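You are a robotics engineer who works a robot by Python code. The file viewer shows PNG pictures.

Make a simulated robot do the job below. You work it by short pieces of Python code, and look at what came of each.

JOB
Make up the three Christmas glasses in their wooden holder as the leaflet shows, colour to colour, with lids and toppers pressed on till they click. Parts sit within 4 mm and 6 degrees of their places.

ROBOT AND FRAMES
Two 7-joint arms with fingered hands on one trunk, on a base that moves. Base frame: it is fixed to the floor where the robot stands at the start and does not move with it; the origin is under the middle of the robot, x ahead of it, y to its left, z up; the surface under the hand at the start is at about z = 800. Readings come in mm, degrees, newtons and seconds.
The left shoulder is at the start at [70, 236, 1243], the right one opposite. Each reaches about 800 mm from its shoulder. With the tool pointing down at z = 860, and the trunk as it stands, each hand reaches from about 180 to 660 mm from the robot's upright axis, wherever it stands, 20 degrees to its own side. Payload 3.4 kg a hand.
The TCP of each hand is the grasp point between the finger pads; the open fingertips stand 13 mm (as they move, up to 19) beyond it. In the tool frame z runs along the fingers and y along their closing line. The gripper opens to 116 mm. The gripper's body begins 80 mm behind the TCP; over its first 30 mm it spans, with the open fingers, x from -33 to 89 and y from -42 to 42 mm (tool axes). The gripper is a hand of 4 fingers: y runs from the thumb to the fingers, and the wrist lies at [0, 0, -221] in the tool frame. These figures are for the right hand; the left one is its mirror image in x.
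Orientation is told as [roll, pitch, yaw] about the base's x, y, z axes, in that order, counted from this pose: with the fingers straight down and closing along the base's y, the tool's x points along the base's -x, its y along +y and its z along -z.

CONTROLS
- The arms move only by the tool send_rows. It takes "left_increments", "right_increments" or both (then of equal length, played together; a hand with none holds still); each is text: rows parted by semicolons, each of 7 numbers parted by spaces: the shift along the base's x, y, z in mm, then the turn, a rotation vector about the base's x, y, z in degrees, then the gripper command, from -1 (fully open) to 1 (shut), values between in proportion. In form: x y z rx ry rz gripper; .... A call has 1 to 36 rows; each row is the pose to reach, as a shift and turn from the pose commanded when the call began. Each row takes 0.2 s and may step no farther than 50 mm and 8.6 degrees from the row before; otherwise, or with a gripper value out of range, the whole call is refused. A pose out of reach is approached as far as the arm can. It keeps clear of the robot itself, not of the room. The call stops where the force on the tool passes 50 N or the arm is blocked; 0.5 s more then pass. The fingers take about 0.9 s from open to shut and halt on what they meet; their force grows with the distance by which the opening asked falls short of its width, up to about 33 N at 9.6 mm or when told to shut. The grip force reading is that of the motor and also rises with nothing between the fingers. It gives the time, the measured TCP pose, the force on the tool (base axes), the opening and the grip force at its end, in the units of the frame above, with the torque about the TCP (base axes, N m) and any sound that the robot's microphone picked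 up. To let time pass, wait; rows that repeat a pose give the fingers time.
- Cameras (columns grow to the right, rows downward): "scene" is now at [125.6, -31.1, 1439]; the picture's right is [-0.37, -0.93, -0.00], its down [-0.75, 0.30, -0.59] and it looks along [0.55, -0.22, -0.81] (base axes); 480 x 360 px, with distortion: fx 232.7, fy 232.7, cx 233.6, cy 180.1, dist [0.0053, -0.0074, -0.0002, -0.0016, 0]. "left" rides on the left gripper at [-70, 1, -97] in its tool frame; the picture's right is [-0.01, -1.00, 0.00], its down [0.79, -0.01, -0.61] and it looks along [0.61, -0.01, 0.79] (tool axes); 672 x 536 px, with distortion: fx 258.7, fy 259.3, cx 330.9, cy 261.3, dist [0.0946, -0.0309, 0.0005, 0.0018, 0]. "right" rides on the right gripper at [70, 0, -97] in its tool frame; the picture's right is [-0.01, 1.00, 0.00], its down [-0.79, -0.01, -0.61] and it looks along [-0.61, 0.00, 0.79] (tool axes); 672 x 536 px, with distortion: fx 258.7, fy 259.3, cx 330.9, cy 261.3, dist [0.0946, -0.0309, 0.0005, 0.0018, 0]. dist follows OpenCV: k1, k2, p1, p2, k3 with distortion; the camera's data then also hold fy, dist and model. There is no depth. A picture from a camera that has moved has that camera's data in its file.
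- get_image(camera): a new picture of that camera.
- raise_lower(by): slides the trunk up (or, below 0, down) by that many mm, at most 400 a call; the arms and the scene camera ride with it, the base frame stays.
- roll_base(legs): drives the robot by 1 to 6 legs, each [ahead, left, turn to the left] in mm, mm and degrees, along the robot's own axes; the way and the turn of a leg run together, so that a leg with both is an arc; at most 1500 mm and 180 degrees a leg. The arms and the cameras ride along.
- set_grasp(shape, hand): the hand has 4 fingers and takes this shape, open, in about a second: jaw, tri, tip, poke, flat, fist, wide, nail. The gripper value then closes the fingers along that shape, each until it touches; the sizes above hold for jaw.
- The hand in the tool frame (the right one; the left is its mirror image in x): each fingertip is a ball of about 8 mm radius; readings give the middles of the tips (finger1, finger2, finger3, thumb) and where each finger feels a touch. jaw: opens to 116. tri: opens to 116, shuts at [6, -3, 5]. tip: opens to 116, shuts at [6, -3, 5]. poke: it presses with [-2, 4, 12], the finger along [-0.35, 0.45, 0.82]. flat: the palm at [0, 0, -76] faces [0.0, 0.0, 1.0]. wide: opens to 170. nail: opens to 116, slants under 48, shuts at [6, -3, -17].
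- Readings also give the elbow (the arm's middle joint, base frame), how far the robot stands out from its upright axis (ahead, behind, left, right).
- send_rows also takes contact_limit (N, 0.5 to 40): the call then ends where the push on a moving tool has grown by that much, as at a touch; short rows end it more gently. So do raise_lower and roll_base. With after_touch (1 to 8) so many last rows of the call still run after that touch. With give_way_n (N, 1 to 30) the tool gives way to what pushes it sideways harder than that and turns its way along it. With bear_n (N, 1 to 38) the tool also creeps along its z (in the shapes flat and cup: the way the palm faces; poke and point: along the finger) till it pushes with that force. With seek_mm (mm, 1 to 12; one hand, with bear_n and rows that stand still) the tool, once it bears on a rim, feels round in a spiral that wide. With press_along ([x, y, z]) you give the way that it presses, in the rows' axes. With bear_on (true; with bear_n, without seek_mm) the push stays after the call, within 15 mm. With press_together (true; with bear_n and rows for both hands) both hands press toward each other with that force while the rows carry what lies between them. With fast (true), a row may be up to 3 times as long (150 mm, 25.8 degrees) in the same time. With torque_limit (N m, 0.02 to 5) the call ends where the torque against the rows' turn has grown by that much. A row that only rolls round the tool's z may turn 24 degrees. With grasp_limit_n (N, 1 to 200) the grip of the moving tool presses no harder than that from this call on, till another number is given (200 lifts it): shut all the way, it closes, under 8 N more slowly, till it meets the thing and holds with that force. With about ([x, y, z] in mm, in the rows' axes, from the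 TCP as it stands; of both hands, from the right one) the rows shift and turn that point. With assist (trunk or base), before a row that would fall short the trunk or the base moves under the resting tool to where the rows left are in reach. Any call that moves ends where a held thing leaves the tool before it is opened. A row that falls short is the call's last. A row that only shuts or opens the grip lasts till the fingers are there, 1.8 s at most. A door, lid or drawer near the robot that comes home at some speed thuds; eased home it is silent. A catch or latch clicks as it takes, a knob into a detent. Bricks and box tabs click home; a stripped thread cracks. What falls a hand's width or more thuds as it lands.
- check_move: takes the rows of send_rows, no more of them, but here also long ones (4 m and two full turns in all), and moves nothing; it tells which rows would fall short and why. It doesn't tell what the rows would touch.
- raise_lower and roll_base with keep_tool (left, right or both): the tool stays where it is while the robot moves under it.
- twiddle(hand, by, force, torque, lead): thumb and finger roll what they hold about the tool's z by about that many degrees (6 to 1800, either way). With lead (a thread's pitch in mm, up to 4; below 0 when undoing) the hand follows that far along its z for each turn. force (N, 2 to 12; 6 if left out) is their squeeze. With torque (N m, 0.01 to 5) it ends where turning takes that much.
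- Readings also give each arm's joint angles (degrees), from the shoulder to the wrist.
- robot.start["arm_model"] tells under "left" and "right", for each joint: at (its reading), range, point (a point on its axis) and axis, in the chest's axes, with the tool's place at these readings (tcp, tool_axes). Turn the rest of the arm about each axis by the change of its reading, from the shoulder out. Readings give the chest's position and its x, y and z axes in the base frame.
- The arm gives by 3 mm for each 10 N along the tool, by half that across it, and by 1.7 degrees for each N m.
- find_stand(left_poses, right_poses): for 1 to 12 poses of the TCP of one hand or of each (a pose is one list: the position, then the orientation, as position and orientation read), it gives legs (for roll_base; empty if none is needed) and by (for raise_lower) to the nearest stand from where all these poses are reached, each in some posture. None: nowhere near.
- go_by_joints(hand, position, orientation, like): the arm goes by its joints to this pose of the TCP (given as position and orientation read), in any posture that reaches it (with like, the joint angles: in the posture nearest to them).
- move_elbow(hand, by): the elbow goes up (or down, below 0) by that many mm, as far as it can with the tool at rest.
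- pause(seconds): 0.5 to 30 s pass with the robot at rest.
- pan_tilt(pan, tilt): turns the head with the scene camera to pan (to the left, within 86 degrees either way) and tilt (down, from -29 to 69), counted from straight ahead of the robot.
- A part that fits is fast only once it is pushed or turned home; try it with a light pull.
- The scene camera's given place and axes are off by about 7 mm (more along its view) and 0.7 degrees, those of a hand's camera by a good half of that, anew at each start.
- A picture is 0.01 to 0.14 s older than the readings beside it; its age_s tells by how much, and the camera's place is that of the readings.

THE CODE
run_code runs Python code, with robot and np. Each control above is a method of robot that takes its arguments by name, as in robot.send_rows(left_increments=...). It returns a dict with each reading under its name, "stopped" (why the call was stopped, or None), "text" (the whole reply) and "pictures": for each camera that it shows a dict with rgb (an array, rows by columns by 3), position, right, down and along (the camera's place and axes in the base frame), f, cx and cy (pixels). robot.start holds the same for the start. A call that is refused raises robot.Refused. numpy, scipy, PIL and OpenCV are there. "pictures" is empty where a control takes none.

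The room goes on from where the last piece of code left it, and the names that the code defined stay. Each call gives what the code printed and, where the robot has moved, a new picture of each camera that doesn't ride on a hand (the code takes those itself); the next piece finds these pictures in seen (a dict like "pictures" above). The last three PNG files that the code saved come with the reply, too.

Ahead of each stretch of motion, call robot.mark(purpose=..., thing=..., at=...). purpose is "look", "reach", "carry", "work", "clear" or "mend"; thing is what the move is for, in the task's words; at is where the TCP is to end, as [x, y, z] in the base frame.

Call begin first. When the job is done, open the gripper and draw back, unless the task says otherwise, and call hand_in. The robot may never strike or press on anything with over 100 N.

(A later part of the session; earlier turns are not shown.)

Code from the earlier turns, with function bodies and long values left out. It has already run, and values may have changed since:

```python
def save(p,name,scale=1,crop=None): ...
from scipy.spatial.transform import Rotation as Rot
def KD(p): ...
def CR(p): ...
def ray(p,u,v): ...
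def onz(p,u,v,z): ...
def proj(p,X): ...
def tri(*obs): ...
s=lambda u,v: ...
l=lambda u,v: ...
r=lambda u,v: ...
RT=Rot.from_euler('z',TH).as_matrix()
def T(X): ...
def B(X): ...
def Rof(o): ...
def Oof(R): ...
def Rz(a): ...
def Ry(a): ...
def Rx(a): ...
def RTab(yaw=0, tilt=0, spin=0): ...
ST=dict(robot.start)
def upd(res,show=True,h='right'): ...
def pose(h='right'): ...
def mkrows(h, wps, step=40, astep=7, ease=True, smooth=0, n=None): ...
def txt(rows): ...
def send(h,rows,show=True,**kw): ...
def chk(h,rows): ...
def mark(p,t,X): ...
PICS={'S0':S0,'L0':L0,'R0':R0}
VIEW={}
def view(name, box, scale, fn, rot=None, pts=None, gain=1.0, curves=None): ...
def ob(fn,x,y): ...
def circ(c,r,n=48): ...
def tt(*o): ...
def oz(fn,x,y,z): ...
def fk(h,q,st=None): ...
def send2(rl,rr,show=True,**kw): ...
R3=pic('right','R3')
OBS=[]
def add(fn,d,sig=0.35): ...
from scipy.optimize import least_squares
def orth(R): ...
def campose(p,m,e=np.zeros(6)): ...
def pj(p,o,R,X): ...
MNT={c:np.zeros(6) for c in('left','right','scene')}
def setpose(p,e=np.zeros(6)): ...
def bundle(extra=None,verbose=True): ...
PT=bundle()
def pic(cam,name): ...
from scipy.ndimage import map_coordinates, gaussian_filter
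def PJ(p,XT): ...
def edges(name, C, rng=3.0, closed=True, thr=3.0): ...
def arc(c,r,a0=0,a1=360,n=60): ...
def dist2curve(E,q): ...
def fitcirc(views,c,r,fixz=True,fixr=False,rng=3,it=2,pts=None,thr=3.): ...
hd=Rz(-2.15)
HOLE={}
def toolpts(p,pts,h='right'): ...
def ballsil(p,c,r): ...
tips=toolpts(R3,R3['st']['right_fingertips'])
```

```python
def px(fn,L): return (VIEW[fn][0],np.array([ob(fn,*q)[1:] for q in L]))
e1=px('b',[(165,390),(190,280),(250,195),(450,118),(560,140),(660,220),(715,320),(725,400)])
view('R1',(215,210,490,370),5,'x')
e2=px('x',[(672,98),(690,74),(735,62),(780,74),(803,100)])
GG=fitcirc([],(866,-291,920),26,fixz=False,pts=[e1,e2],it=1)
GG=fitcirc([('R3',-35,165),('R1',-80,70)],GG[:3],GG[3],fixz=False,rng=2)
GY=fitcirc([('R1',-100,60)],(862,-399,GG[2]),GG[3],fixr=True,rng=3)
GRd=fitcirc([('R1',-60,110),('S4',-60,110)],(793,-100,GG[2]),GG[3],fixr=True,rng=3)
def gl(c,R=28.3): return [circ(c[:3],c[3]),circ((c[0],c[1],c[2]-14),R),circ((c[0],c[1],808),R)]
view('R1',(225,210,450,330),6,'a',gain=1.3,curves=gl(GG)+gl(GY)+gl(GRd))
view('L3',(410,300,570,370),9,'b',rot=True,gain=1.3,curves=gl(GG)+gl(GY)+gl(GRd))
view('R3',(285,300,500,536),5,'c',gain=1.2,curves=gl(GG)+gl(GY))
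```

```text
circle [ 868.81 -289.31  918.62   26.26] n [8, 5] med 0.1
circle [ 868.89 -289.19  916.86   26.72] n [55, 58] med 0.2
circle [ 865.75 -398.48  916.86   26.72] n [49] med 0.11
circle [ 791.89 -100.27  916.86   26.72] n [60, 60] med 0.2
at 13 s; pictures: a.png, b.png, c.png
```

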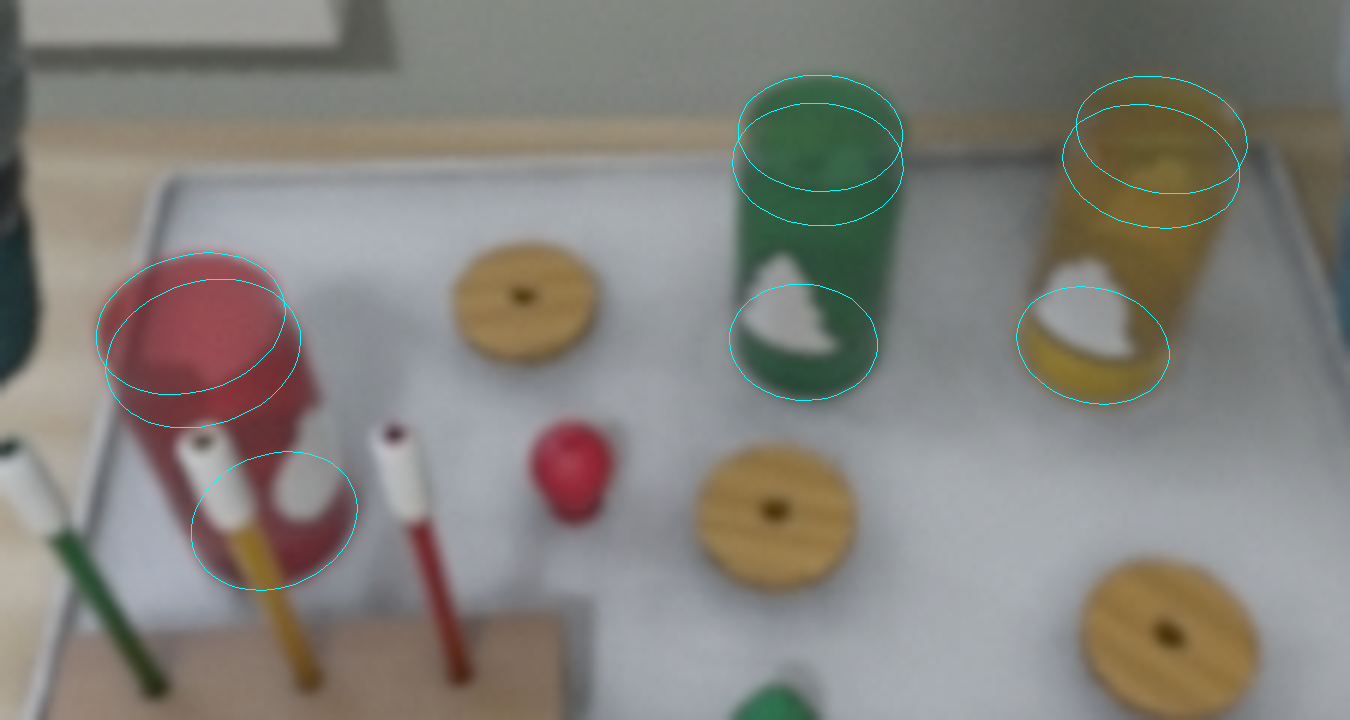

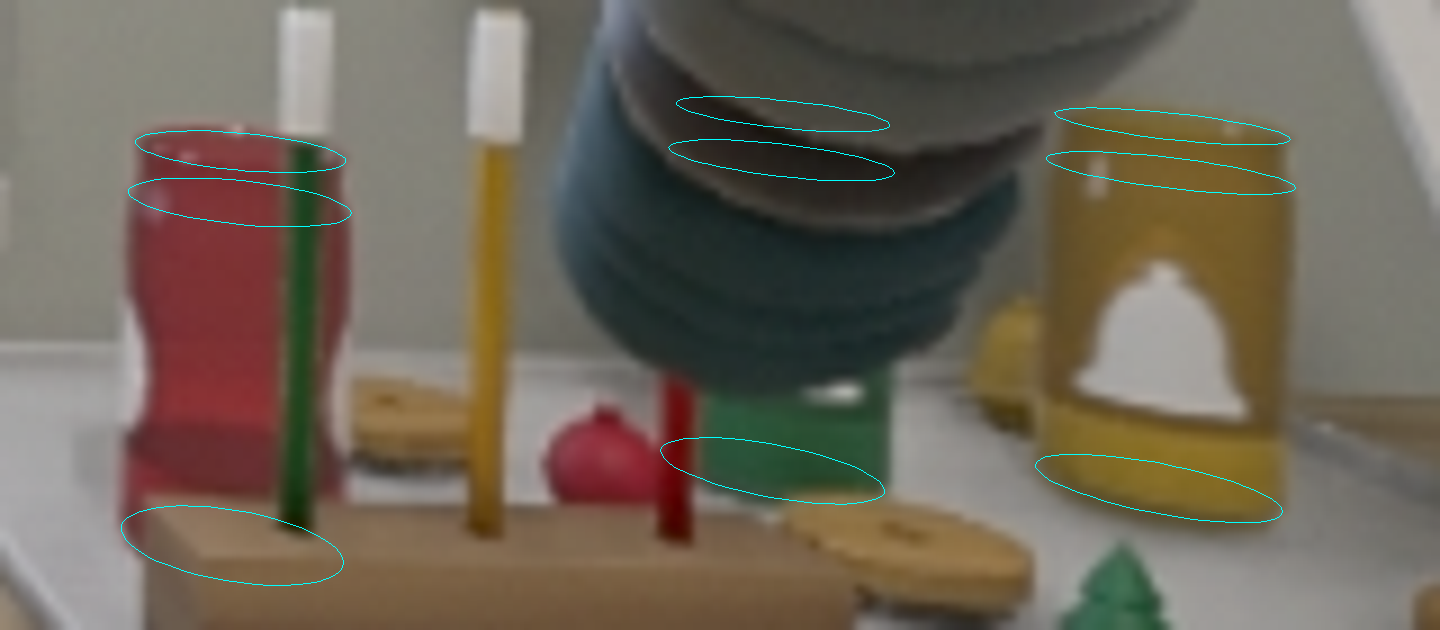

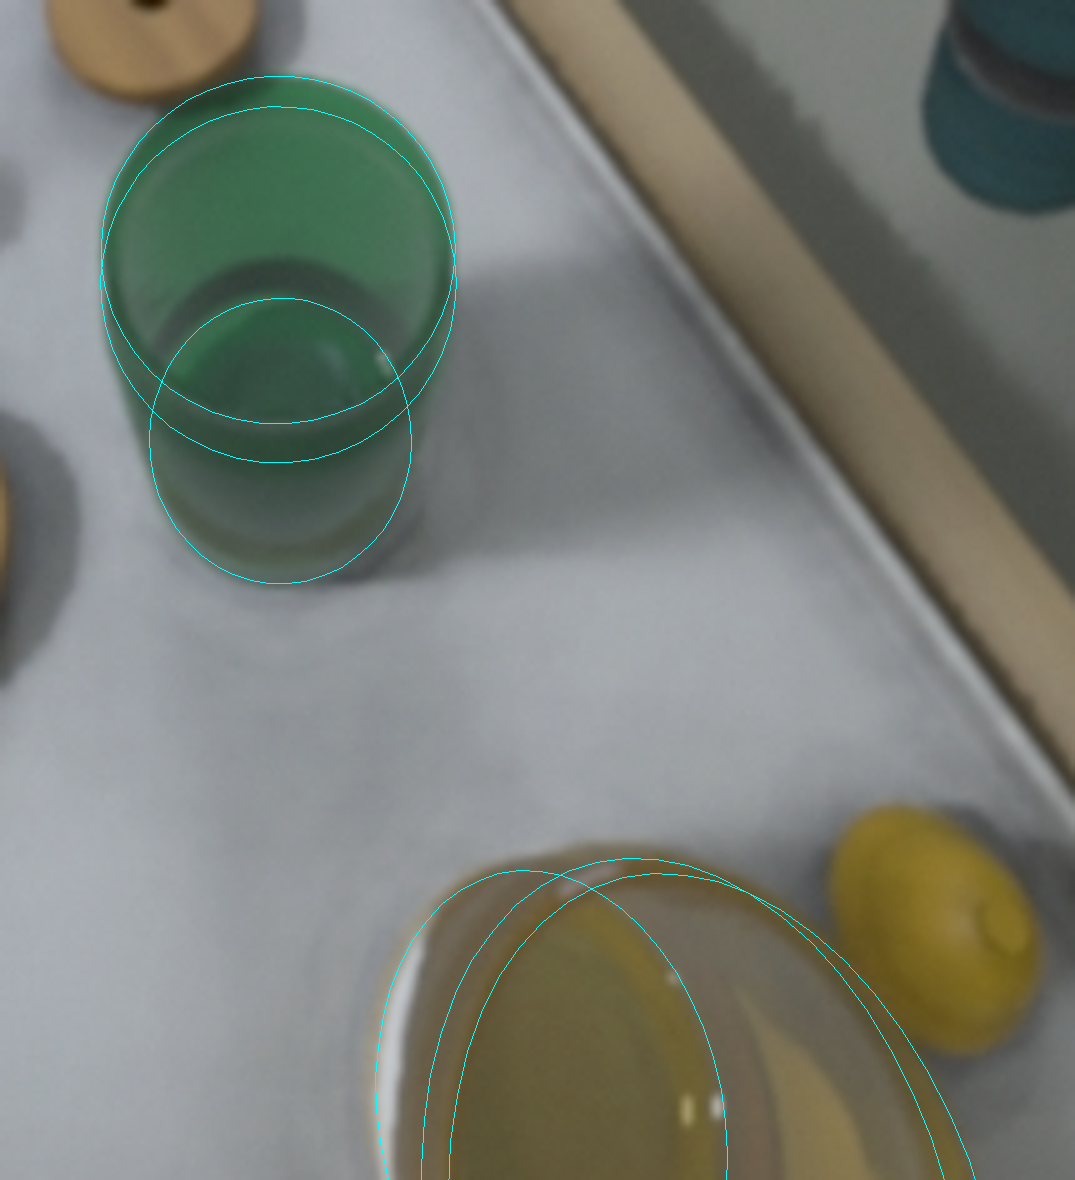

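```python
def oncyl(o_,c,R=28.6):
    o,d=ray(*o_);o=T(o);d=T(d);a=d[:2]@d[:2];q=o[:2]-np.array(c[:2]);b=q@d[:2];t=(-b-np.sqrt(b*b-a*(q@q-R*R)))/a;X=o+t*d
    return round(np.degrees(np.arctan2(X[1]-c[1],X[0]-c[0]))%360,1),round(X[2],1)
GG=np.array([868.6,-289.4,918.5]);GY=np.array([865,-397.5,918.5]);GRd=np.array([791.5,-100.3,918.5])
view('S1',(235,85,375,175),10,'x')
print('green',oncyl(ob('a',783,253),GG),oncyl(ob('a',742,312),GG),oncyl(ob('a',839,346),GG),oncyl(ob('x',780,255),GG),oncyl(ob('b',835,395),GG))
print('yellow',oncyl(ob('b',1161,262),GY),oncyl(ob('b',1070,385),GY),oncyl(ob('b',1252,415),GY),oncyl(ob('a',1087,258),GY))
print('red',oncyl(ob('a',275,490),GRd),oncyl(ob('a',315,408),GRd),oncyl(ob('b',150,370),GRd),oncyl(ob('b',332,390),GRd))
def g_of(gap): return 1-gap/58.
mark('reach','green glass',(868.6,-289.4,893))
rows=mkrows('right',[((868.6,-289.4,950),RTab(65),g_of(84)),((868.6,-289.4,893),None,None)],step=28)
chk('right',rows)
send('right',rows)
R4=pic('right','R4');view('R4',(130,130,550,480),3,'a',gain=1.2,curves=gl(np.r_[GG,26.3]))
print(ST['right_fingertips'])
```

```text
green (np.float64(154.7), np.float64(887.6)) (np.float64(120.4), np.float64(843.4)) (np.float64(199.5), np.float64(839.0)) (np.float64(154.4), np.float64(887.1)) (np.float64(180.7), np.float64(840.2))
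yellow (np.float64(142.7), np.float64(881.5)) (np.float64(99.3), np.float64(839.5)) (np.float64(189.8), np.float64(839.5)) (np.float64(138.2), np.float64(882.1))
red (np.float64(213.6), np.float64(863.3)) (np.float64(263.1), np.float64(878.5)) (np.float64(112.0), np.float64(858.8)) (np.float64(216.5), np.float64(858.6))
every row is in reach
right fingertips at the last pose, as now bent (base frame): [[644.0, -551.0, 888.0], [671.0, -525.0, 888.0], [762.0, -621.0, 888.0], [735.0, -647.0, 888.0]]
t 15.1 stopped: None
  right T [ 867.9 -289.6  893.5] ori [-0.3, 0.0, 43.5] F [-0.6, 0.4, 0.0] Tq [0.0, -0.01, 0.0] gap 83.6 grip 0.0
  joints [99.2, 112.6, -123.2, 46.2, -75.2, 69.7, 39.4] elbowT [ 580. -334. 1214.]
   right joints allow a turn about the tool's z of : [130.0, -210.0]
[[19.1, 50.0, 5.2], [-19.9, 50.1, 5.1], [-18.8, -50.3, 5.6], [19.7, -50.3, 4.3]]
at 15 s; pictures: scene, x.png, a.png
```

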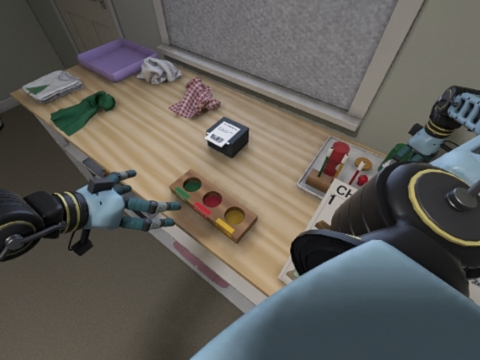

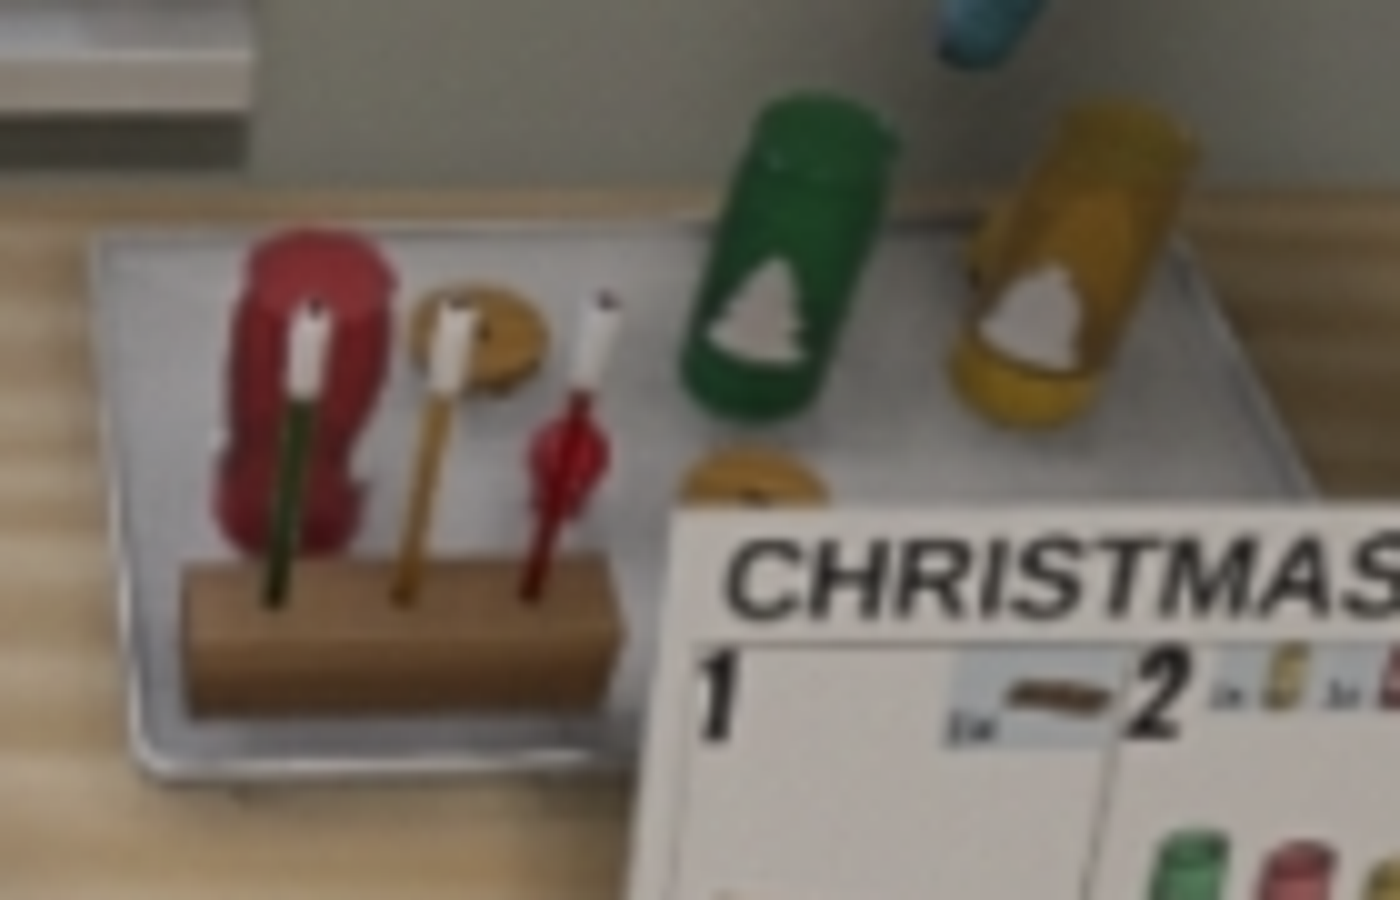

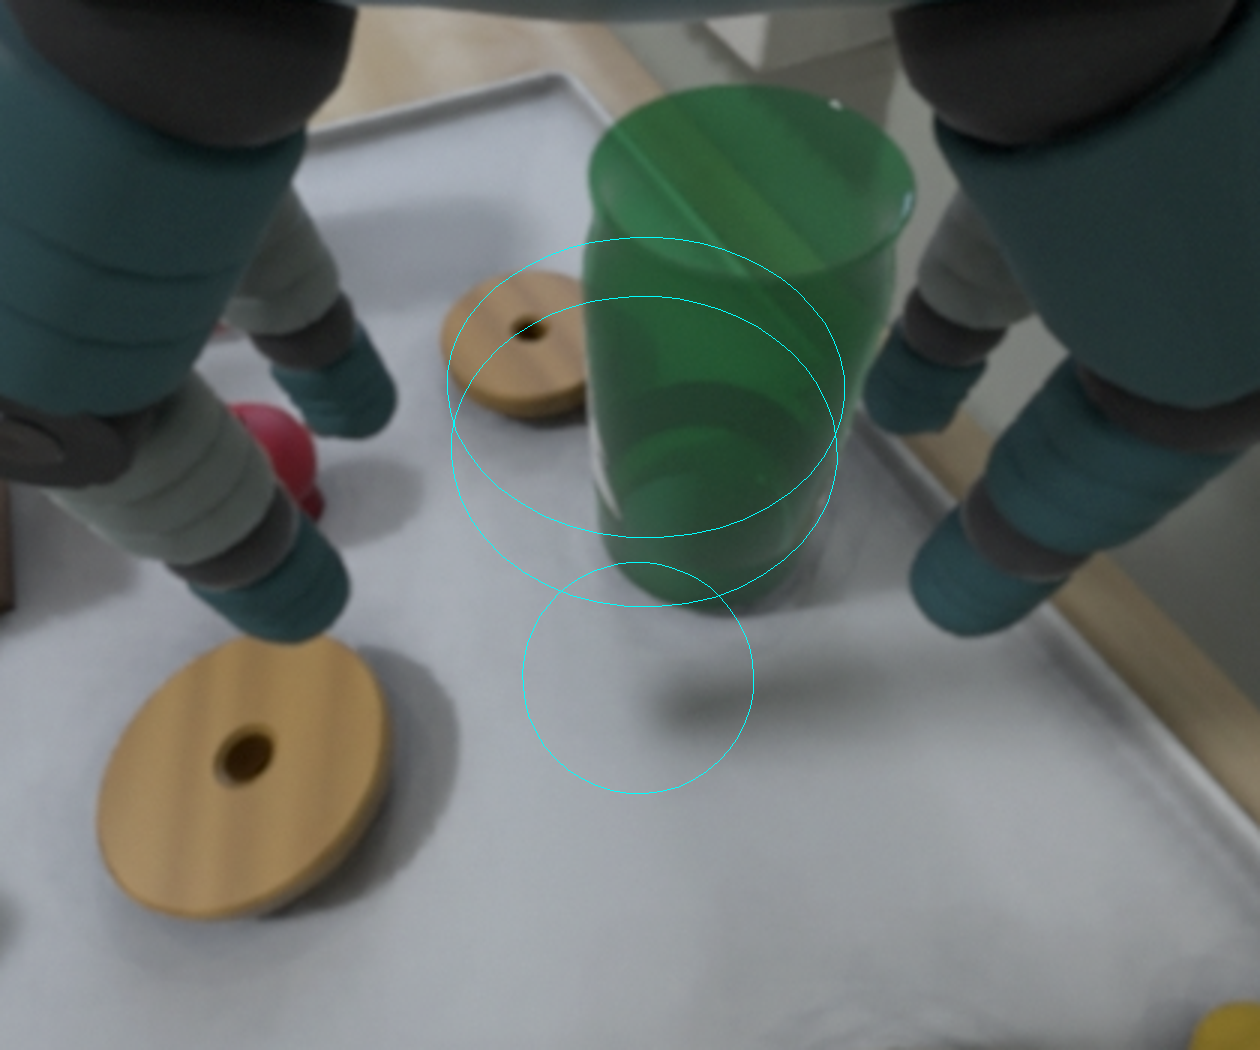

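```python
print(R4['age_s'],T(R4['position']),T(R3['position']))
print(ST['text'])
R4b=pic('right','R4b');L4=pic('left','L4')
view('R4b',None,2,'a',gain=1.2,curves=gl(np.r_[GG,26.3])+gl(np.r_[GY,26.3])+[circ(PT[k],27.3) for k in('lidA','lidB','lidC')],pts=[PT[k] for k in ('lidA','lidB','tree','baub')])
view('L4',(410,230,600,390),7,'b',rot=True,gain=1.3,curves=gl(np.r_[GG,26.3]))
```

```text
0.029 [ 836.82 -351.85  996.45] [ 837.29 -358.26 1107.43]
t: 15.1
left_position: [303.0, 29.7, 1041.1]
left_orientation: [0.4, 49.8, 158.7]
left_force: [-0.8, 0.5, 0.6]
left_wrist_torque: [0.01, -0.01, -0.01]
left_finger_gap: 115.7
left_finger_force: 0.0
left_shape: jaw
left_fingertips: [[-18.6, 66.1, 5.3], [18.7, 65.8, 5.6], [19.5, -66.2, 5.1], [-19.4, -65.9, 5.1]]
left_joint angles: [69.5, 26.6, -79.5, 108.9, -103.8, 46.8, 86.0]
left_elbow: [-155.5, 163.8, 1156.7]
right_position: [702.4, -586.3, 893.5]
right_orientation: [-0.3, 0.0, 43.5]
right_force: [-0.6, 0.4, 0.0]
right_wrist_torque: [0.0, -0.01, 0.0]
right_finger_gap: 83.6
right_finger_force: 0.0
right_shape: jaw
right_fingertips: [[19.1, 50.0, 5.2], [-19.9, 50.1, 5.1], [-18.8, -50.3, 5.6], [19.7, -50.3, 4.3]]
right_joint angles: [99.2, 112.6, -123.2, 46.2, -75.2, 69.7, 39.4]
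right_elbow: [418.0, -522.2, 1213.5]
right joints allow a turn about the tool's z of: [130.0, -210.0]
trunk travel left (down, up): [-751.0, 189.0]
robot x, y, heading: [-15.1, -273.8, 61.2]
stands out: [496.0, 263.0, 392.0, 852.0]
chest position: [-11.5, -271.6, 1241.9]
chest axes: [[0.4853, 0.8743, -0.0013], [-0.8743, 0.4853, 0.002], [0.0024, 0.0001, 1.0]]
head pan, tilt: [-44.9, 51.9]
at 15 s; pictures: a.png, b.png
```

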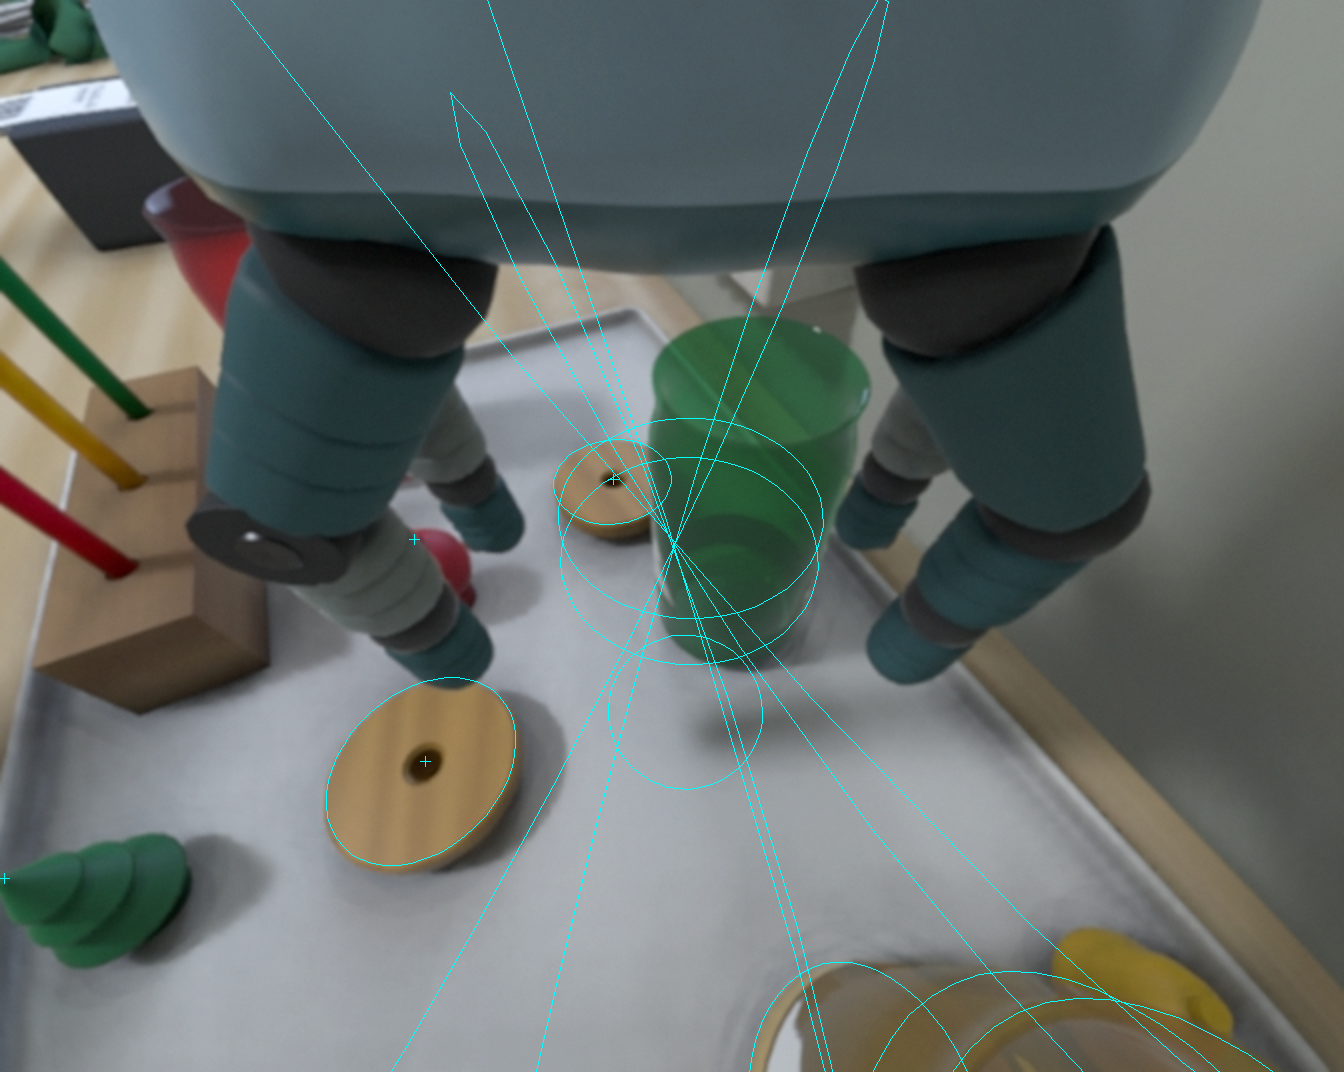

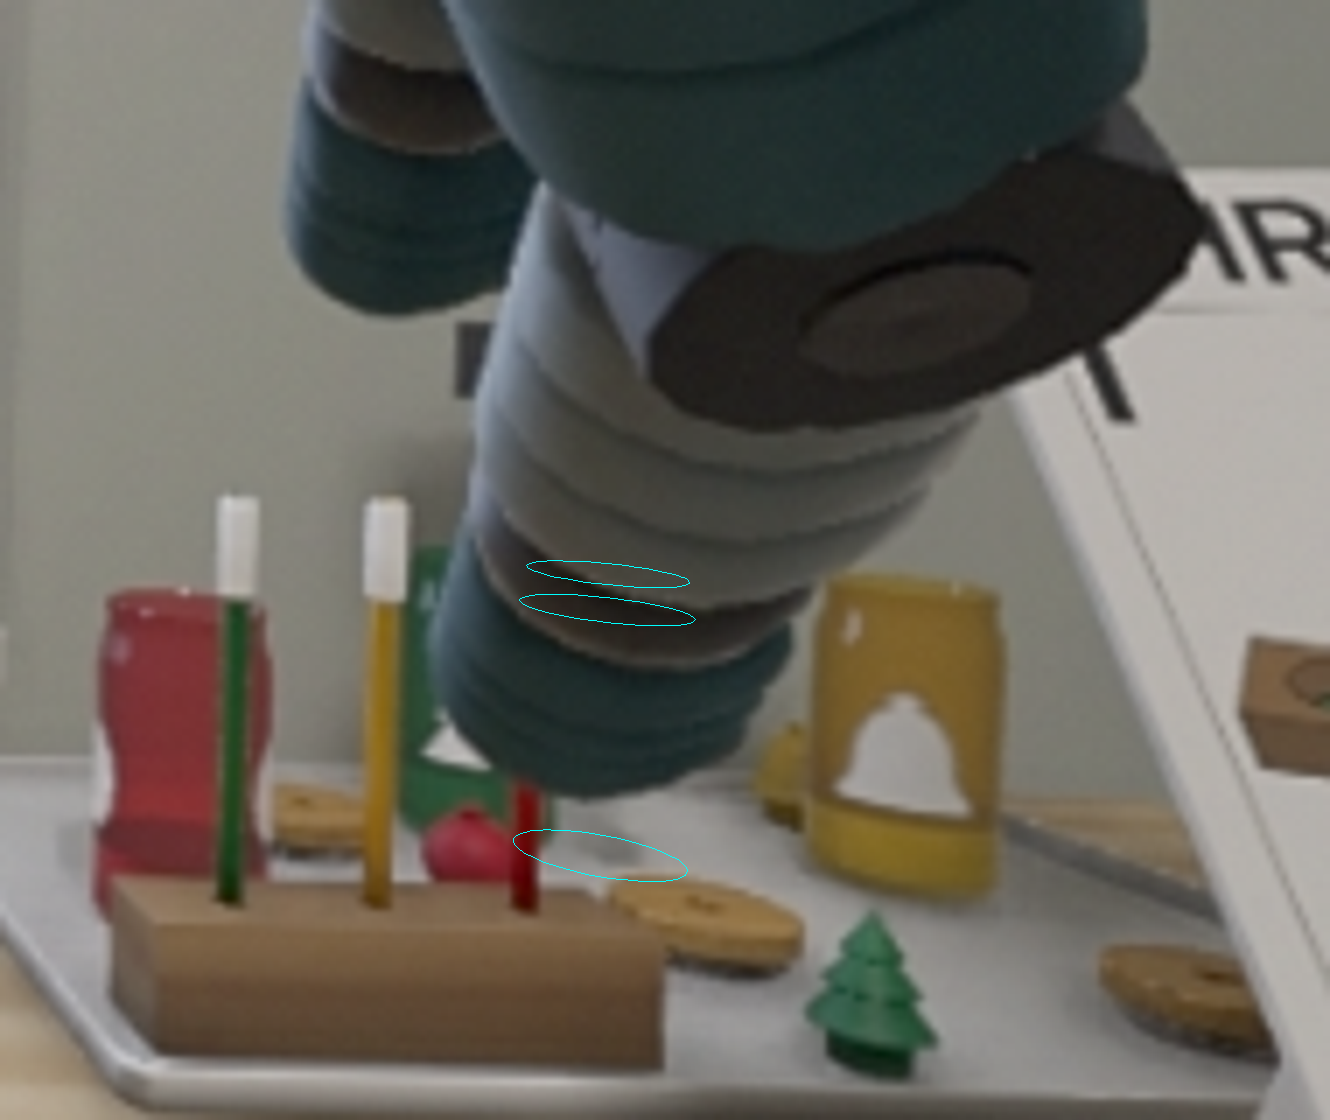

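```python
view('R4b',(300,140,460,350),5,'a',gain=1.2)
e=[(654,380),(672,345),(710,323),(755,317),(810,325),(850,350),(870,385),(855,418),(810,439),(770,442),(700,428),(665,404)]
view('R4b',None,2,'x');E=px('x',e)
G2=fitcirc([],(900,-250,918.5),26.3,fixz=False,fixr=True,pts=[E],it=1)
G2=fitcirc(['R4b'],G2[:3],26.3,fixz=False,fixr=True,rng=2)
G2b=fitcirc(['R4b'],np.r_[G2[:2],918.5],26.3,fixz=True,fixr=False,rng=2)
view('R4b',(300,140,460,350),5,'a',gain=1.2,curves=gl(G2))
view('L4',(440,290,520,365),11,'b',rot=True,gain=1.3,curves=gl(G2))
print('decal corner',oncyl(ob('b',(420/7+410-440)*11,(753/7+230-290)*11),G2))
for k in ('lidA','lidB'): fitcirc([('R4b',30,200) if k=='lidA' else ('R4b',0,230)],PT[k],27.3,fixz=True)
```

```text
circle [ 904.91 -256.58  917.11   26.3 ] n [12] med 0.16
circle [ 903.94 -257.01  917.75   26.3 ] n [45] med 0.19
circle [ 903.24 -257.87  918.5    26.09] n [46] med 0.2
decal corner (np.float64(118.2), np.float64(839.6))
circle [ 882.13 -184.21  821.51   28.1 ] n [56] med 0.1
circle [ 784.55 -275.47  821.76   27.57] n [52] med 0.16
at 15 s; pictures: x.png, a.png, b.png
```

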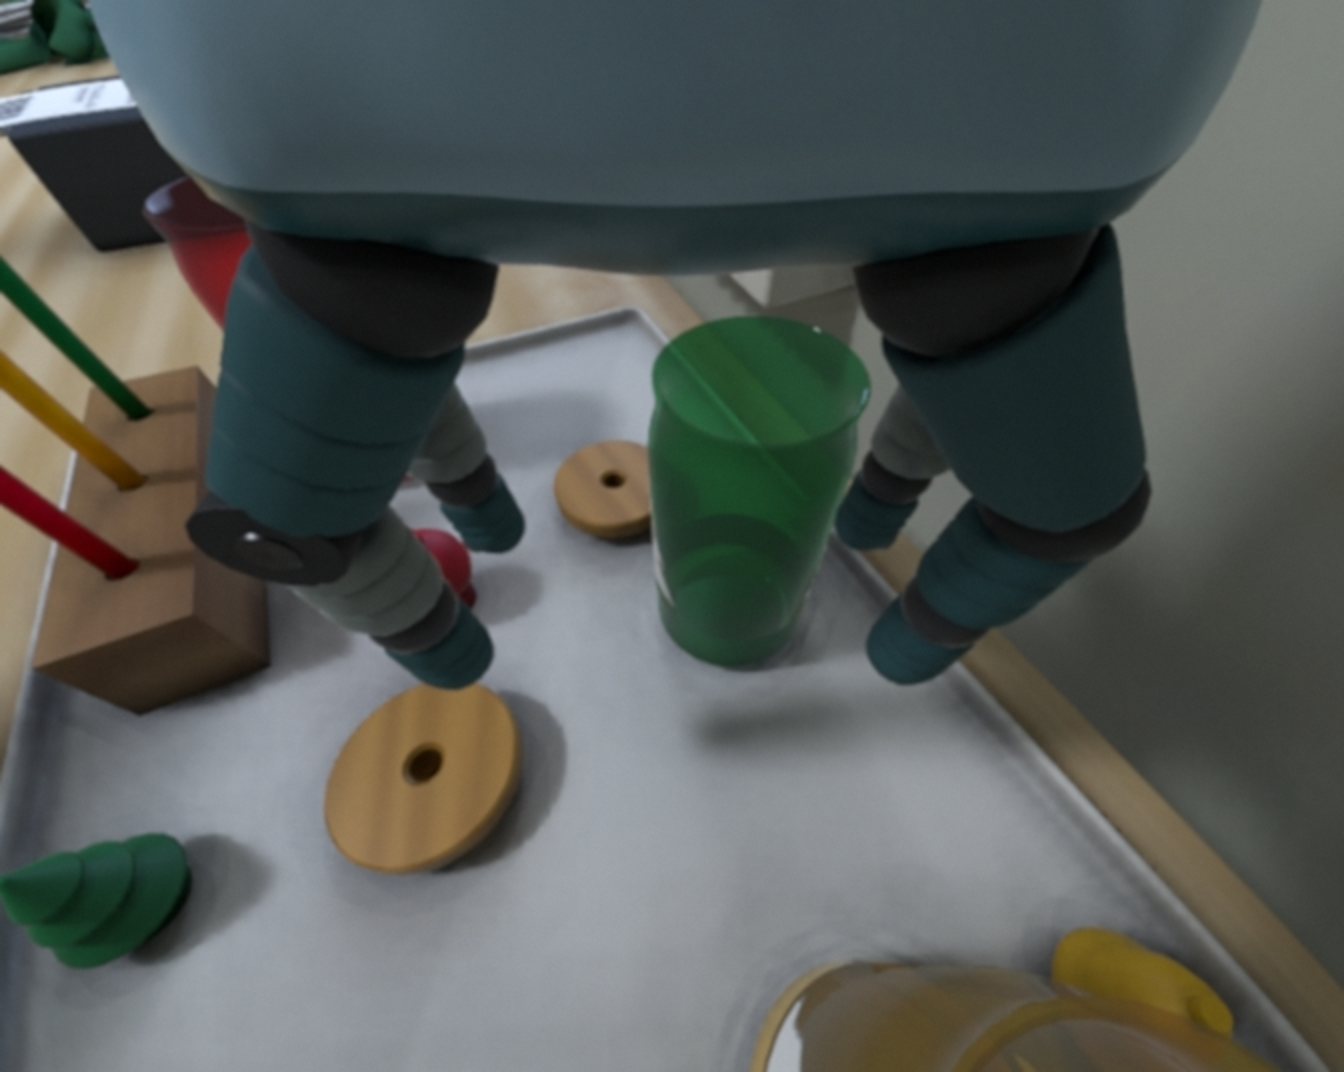

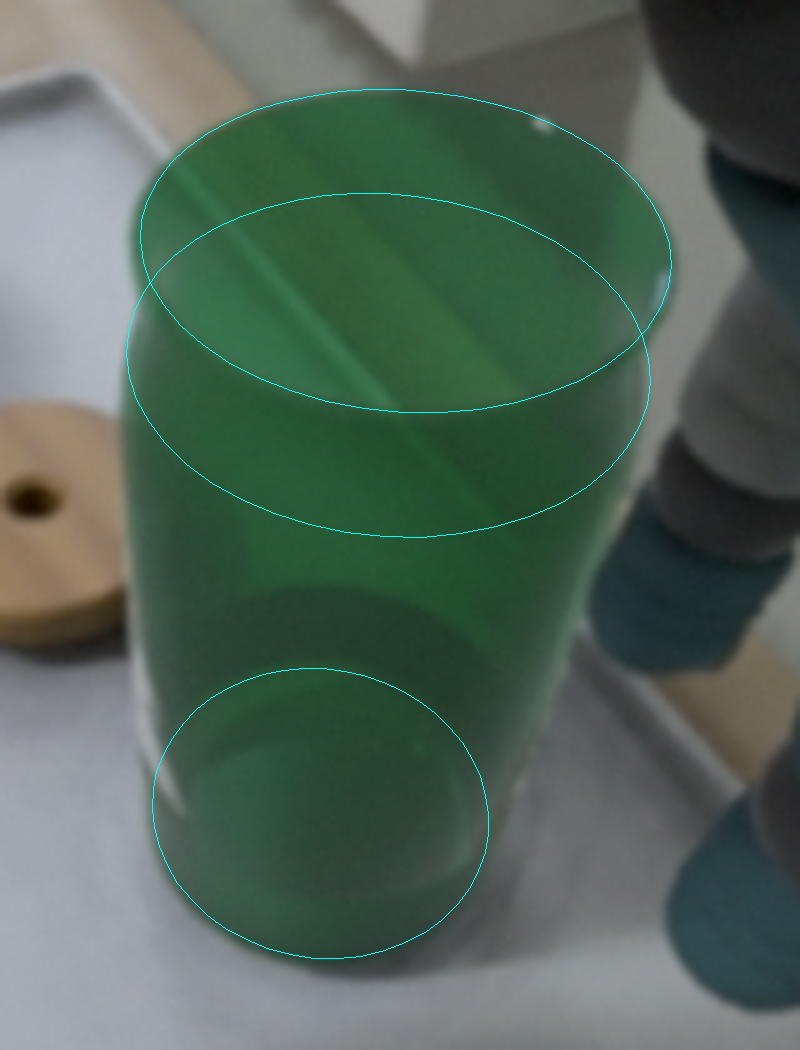

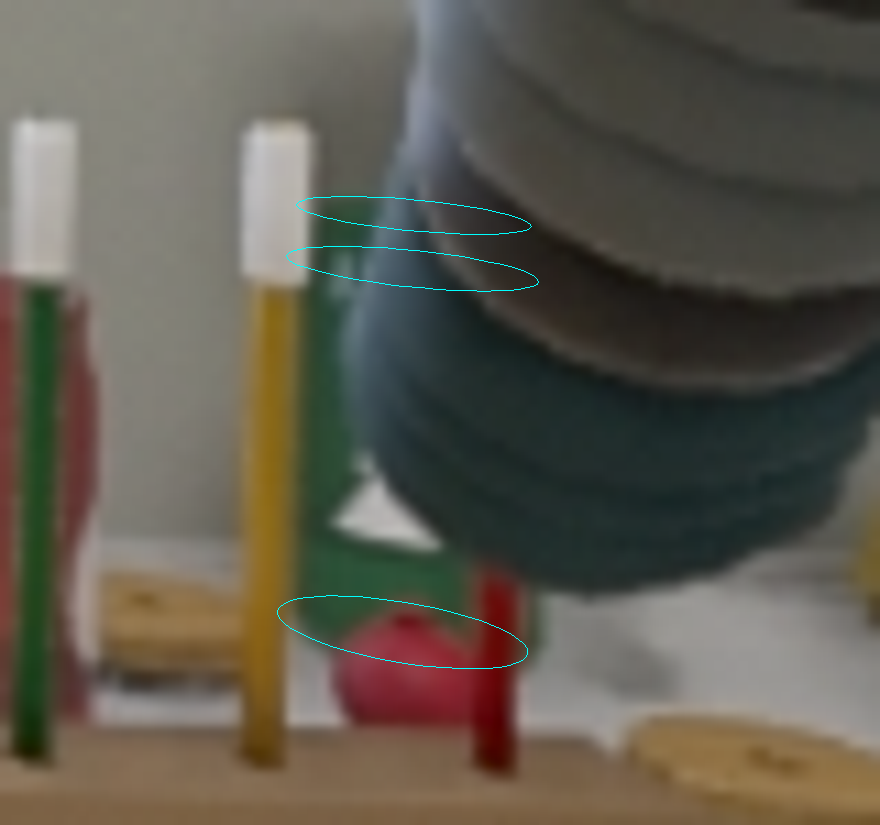

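```python
GG=np.array([904,-257.3,918.3])
Rg=RTab(-4,6,69)
def tcp_for(c,R,off=(0,0,5)): return np.array(c,float)-T(R@np.array(off,float))
tg=tcp_for((GG[0],GG[1],889),Rg)
p0=T(ST['right_position'])
rows=mkrows('right',[(p0+[18,3,0],None,g_of(90)),(tg,Rg,g_of(80))],step=14,astep=2.5,smooth=.7)
c=chk('right',rows)
if c['text'].startswith('every'):
    mark('mend','green glass',tg)
    send('right',rows)
    R5=pic('right','R5');x=fitcirc(['R5'],GG,26.3,fixz=True,fixr=True,rng=4,it=3)
    view('R5',(130,130,550,480),3,'a',gain=1.2,curves=gl(x))
    print(tg,toolpts(R5,[[0,0,5]]))
```

```text
every row is in reach
right fingertips at the last pose, as now bent (base frame): [[700.0, -546.0, 883.0], [728.0, -520.0, 885.0], [796.0, -592.0, 894.0], [769.0, -618.0, 893.0]]
t 16.7 stopped: None
  right T [ 903.2 -256.6  894.1] ori [-5.5, -2.1, 43.6] F [0.2, -0.9, -0.6] Tq [0.01, -0.02, 0.04] gap 79.2 grip 0.0
  joints [106.0, 104.8, -132.9, 37.9, -72.0, 64.6, 39.4] elbowT [ 592. -297. 1209.]
   right joints allow a turn about the tool's z of : [130.0, -210.0]
circle [ 903.82 -256.86  918.3    26.3 ] n [47] med 0.32
[ 903.48 -257.26  893.97] [[ 903.72 -256.67  889.13]]
at 17 s; pictures: scene, a.png
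```

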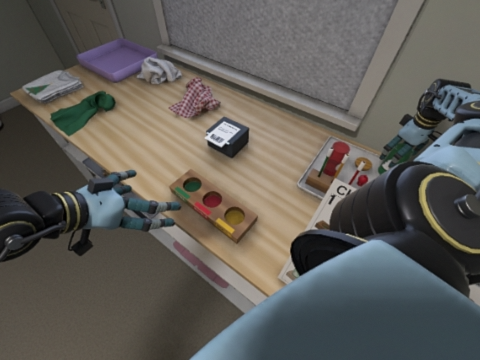

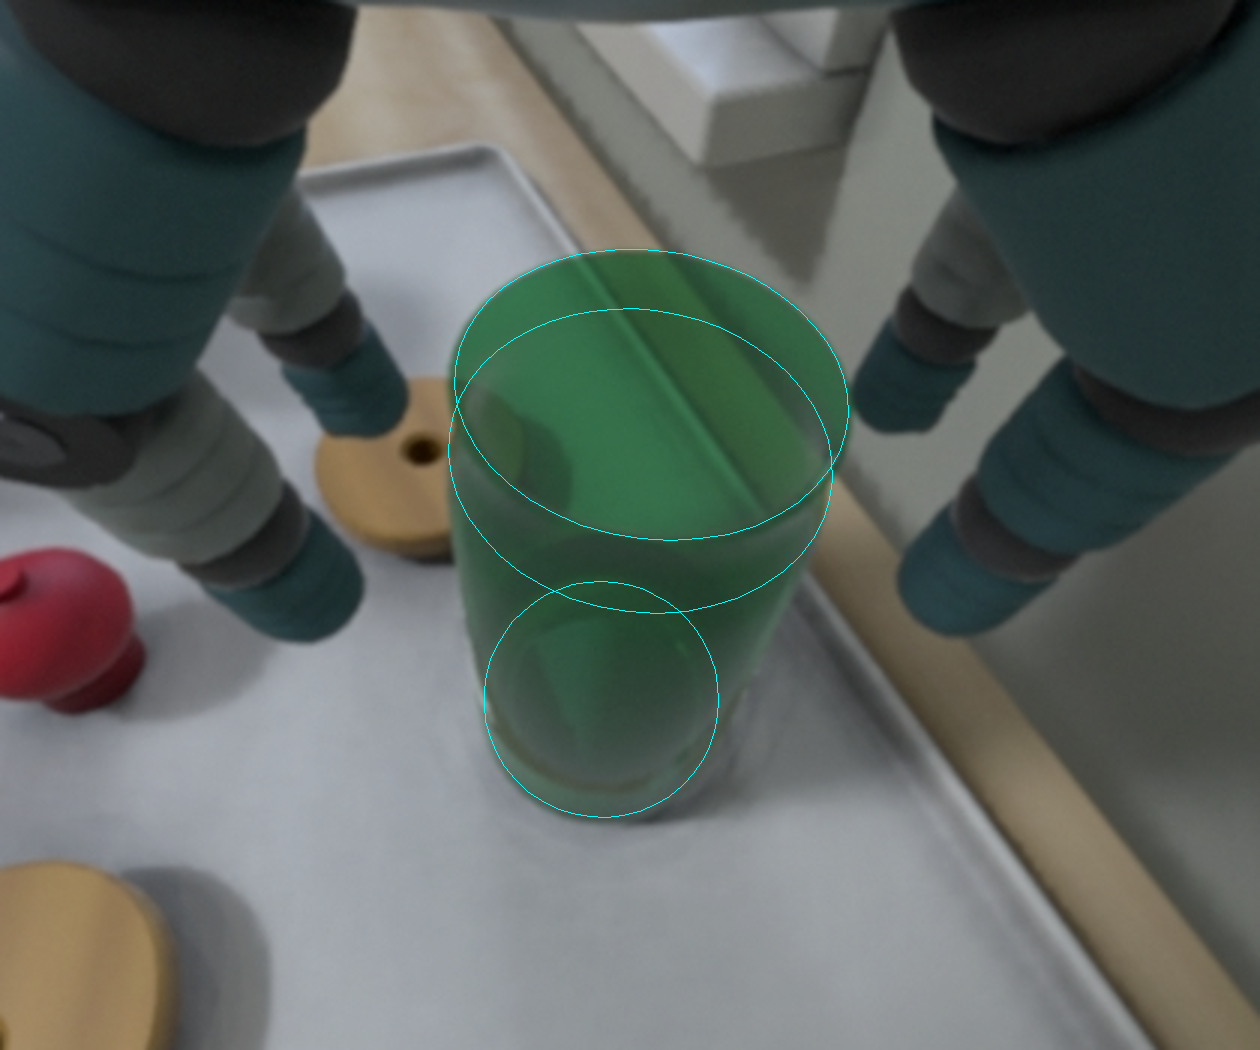

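```python
def grip(g,h='right',**kw): return send(h,np.array([[0,0,0,0,0,0,g]],float),**kw)
mark('reach','green glass',tg)
grip(1,grasp_limit_n=15)
print(ST['right_fingertips'])
R6=pic('right','R6');x=fitcirc(['R6'],GG,26.3,fixz=True,fixr=True,rng=4,it=3)
view('R6',(130,130,550,480),3,'a',gain=1.2,curves=gl(x)+[ballsil(R6,c,8) for c in toolpts(R6,ST['right_fingertips'])])
print(toolpts(R6,ST['right_fingertips']).mean(0))
```

```text
t 18.7 stopped: None
  right T [ 902.9 -255.6  893.7] ori [-5.3, -2.2, 43.6] F [0.3, 0.7, 0.0] Tq [0.02, 0.04, -0.01] gap 40.4 grip 14.7
  joints [106.7, 104.4, -134.0, 37.3, -71.4, 64.5, 39.0] elbowT [ 591. -299. 1210.]
   left_mean force : [0.11, -0.11, 0.12]
   right_mean force : [0.07, -0.39, 0.03]
   right_touch : [[15.8, 25.3, 4.9], [-13.3, 20.5, 4.9], [-12.6, -18.6, 4.1], [15.3, -23.6, 3.5]]
   right joints allow a turn about the tool's z of : [130.0, -210.0]
[[19.4, 30.4, 3.9], [-18.5, 24.2, 4.5], [-18.2, -22.8, 4.3], [19.6, -30.3, 3.9]]
circle [ 901.76 -258.12  918.3    26.3 ] n [46] med 0.32
[ 902.74 -255.95  889.51]
at 19 s; pictures: scene, a.png
```

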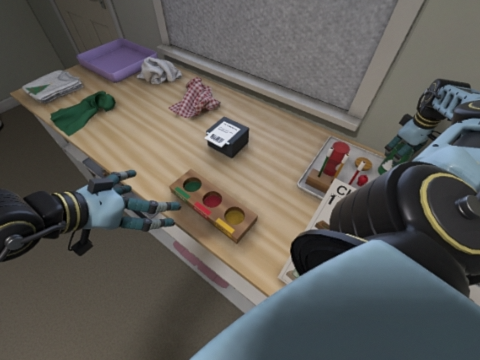

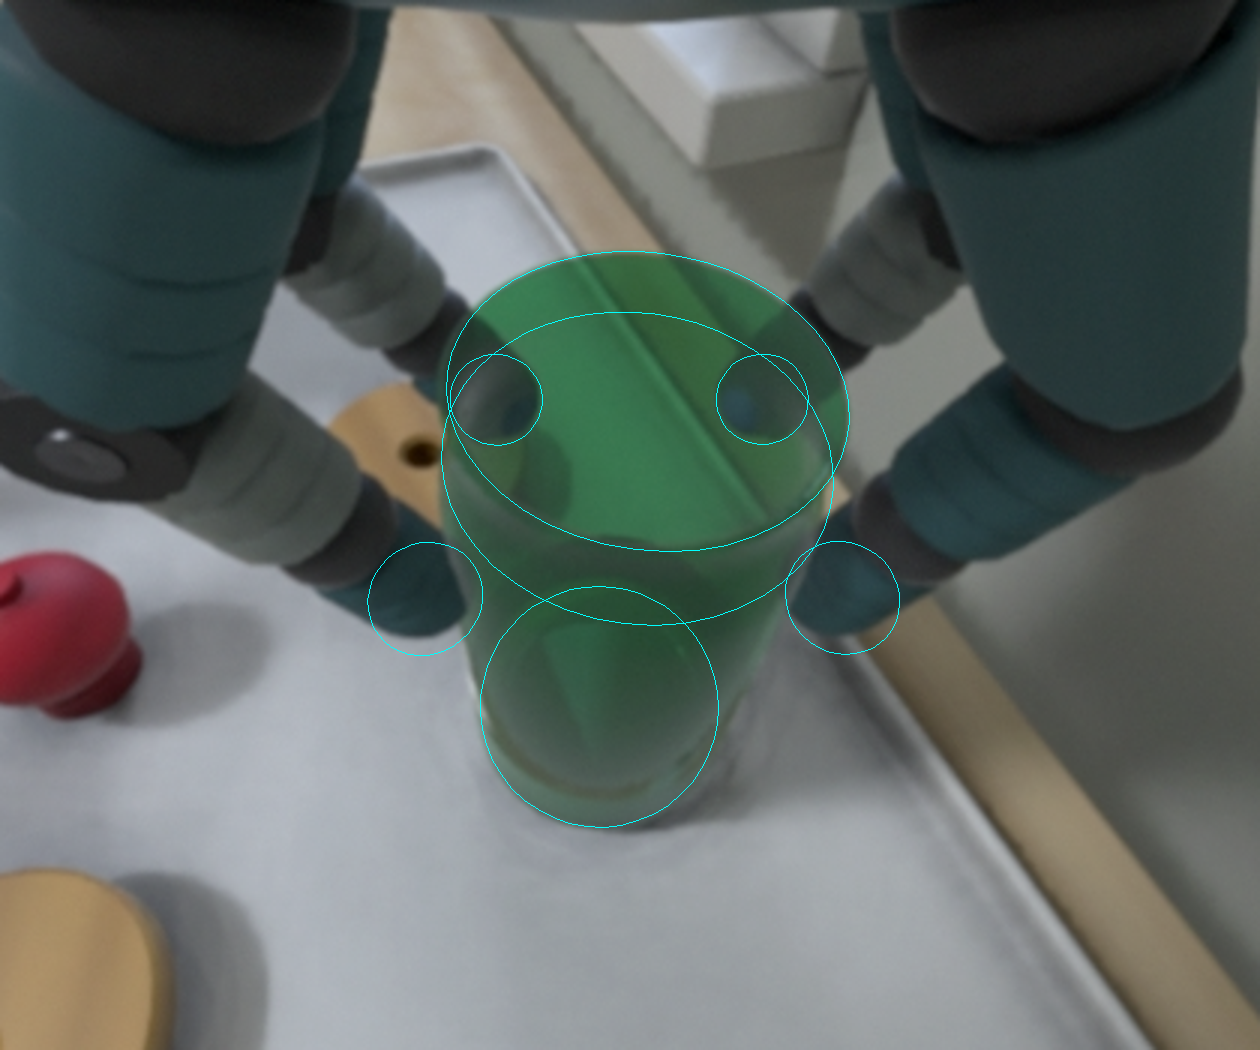

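```python
def poseT(h='right'):
    p,R=pose(h);return T(p),RT.T@R
def hold(originT):
    p,R=poseT();return R.T@(np.array(originT,float)-p),R.T.copy()   # object origin and axes in the tool frame
def tool_for(H,originT,yaw=0,Robj=None):
    Ro=Rz(yaw) if Robj is None else Robj
    R=Ro@H[1].T;return np.array(originT,float)-R@H[0],RT@R
def objnow(H,st=None):
    st=st or ST;p=T(st['right_position']);R=RT.T@Rof(st['right_orientation']);return p+R@H[0],R@H[1]
p,R=poseT();c=p+R@np.array([5.2,.7,4]);print(c)
H=hold((c[0],c[1],804))
yawG=21.3
tp,Rp=tool_for(H,(HOLE['g'][0],HOLE['g'][1],850),yawG)
rows=mkrows('right',[(p+[0,0,25],None),(p+[-25,15,185],None),((720,-70,1100),None),((500,160,1060),Rp),(tp+[0,0,45],None),(tp,None)],step=42,smooth=1.0)
c=chk('right',rows);print(len(rows))
if c['text'].startswith('every'):
    mark('carry','green glass',tp)
    send('right',rows)
    R7=pic('right','R7');L5=pic('left','L5')
    o,Ro=objnow(H);print(o,Rot.from_matrix(Ro).as_euler('xyz',degrees=True),ST['right_fingertips'])
    def ocirc(o,Ro,z,r): return o+circ((0,0,z),r)@Ro.T
    cv=[ocirc(o,Ro,114.3,26.3),ocirc(o,Ro,95,28),ocirc(o,Ro,4,28),circ(HOLE['g'][:3],29.9)]
    view('L5',(170,300,370,500),5.5,'a',rot=True,gain=1.2,curves=cv)
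    view('R7',(220,180,480,440),4,'b',gain=1.2,curves=cv)
```

```text
[ 900.48 -260.    889.46]
every row is in reach
right fingertips at the last pose, as now bent (base frame): [[457.0, 46.0, 932.0], [480.0, 77.0, 933.0], [522.0, 57.0, 938.0], [512.0, 20.0, 938.0]]
23
t 23.9 stopped: None
  right T [439.8 226.3 939.6] ori [-5.3, -2.1, 65.0] F [0.7, -0.1, -1.5] Tq [0.01, -0.01, 0.04] gap 38.4 grip 14.9
  joints [75.2, 50.7, -84.1, 88.8, -105.0, 85.3, 124.6] elbowT [ 544.  -58. 1200.]
   right_touch : [[15.7, 24.8, 4.0], [-14.9, 17.1, 3.6], [-15.2, -15.9, 3.3], [17.1, -23.4, 3.7]]
   right joints allow a turn about the tool's z of : [50.0, -290.0]
[439.11 221.09 849.91] [-0.09  0.04 21.4 ] [[18.9, 29.6, 4.1], [-18.9, 20.1, 4.0], [-18.6, -19.5, 3.1], [18.6, -27.6, 4.5]]
at 24 s; pictures: scene, a.png, b.png
```

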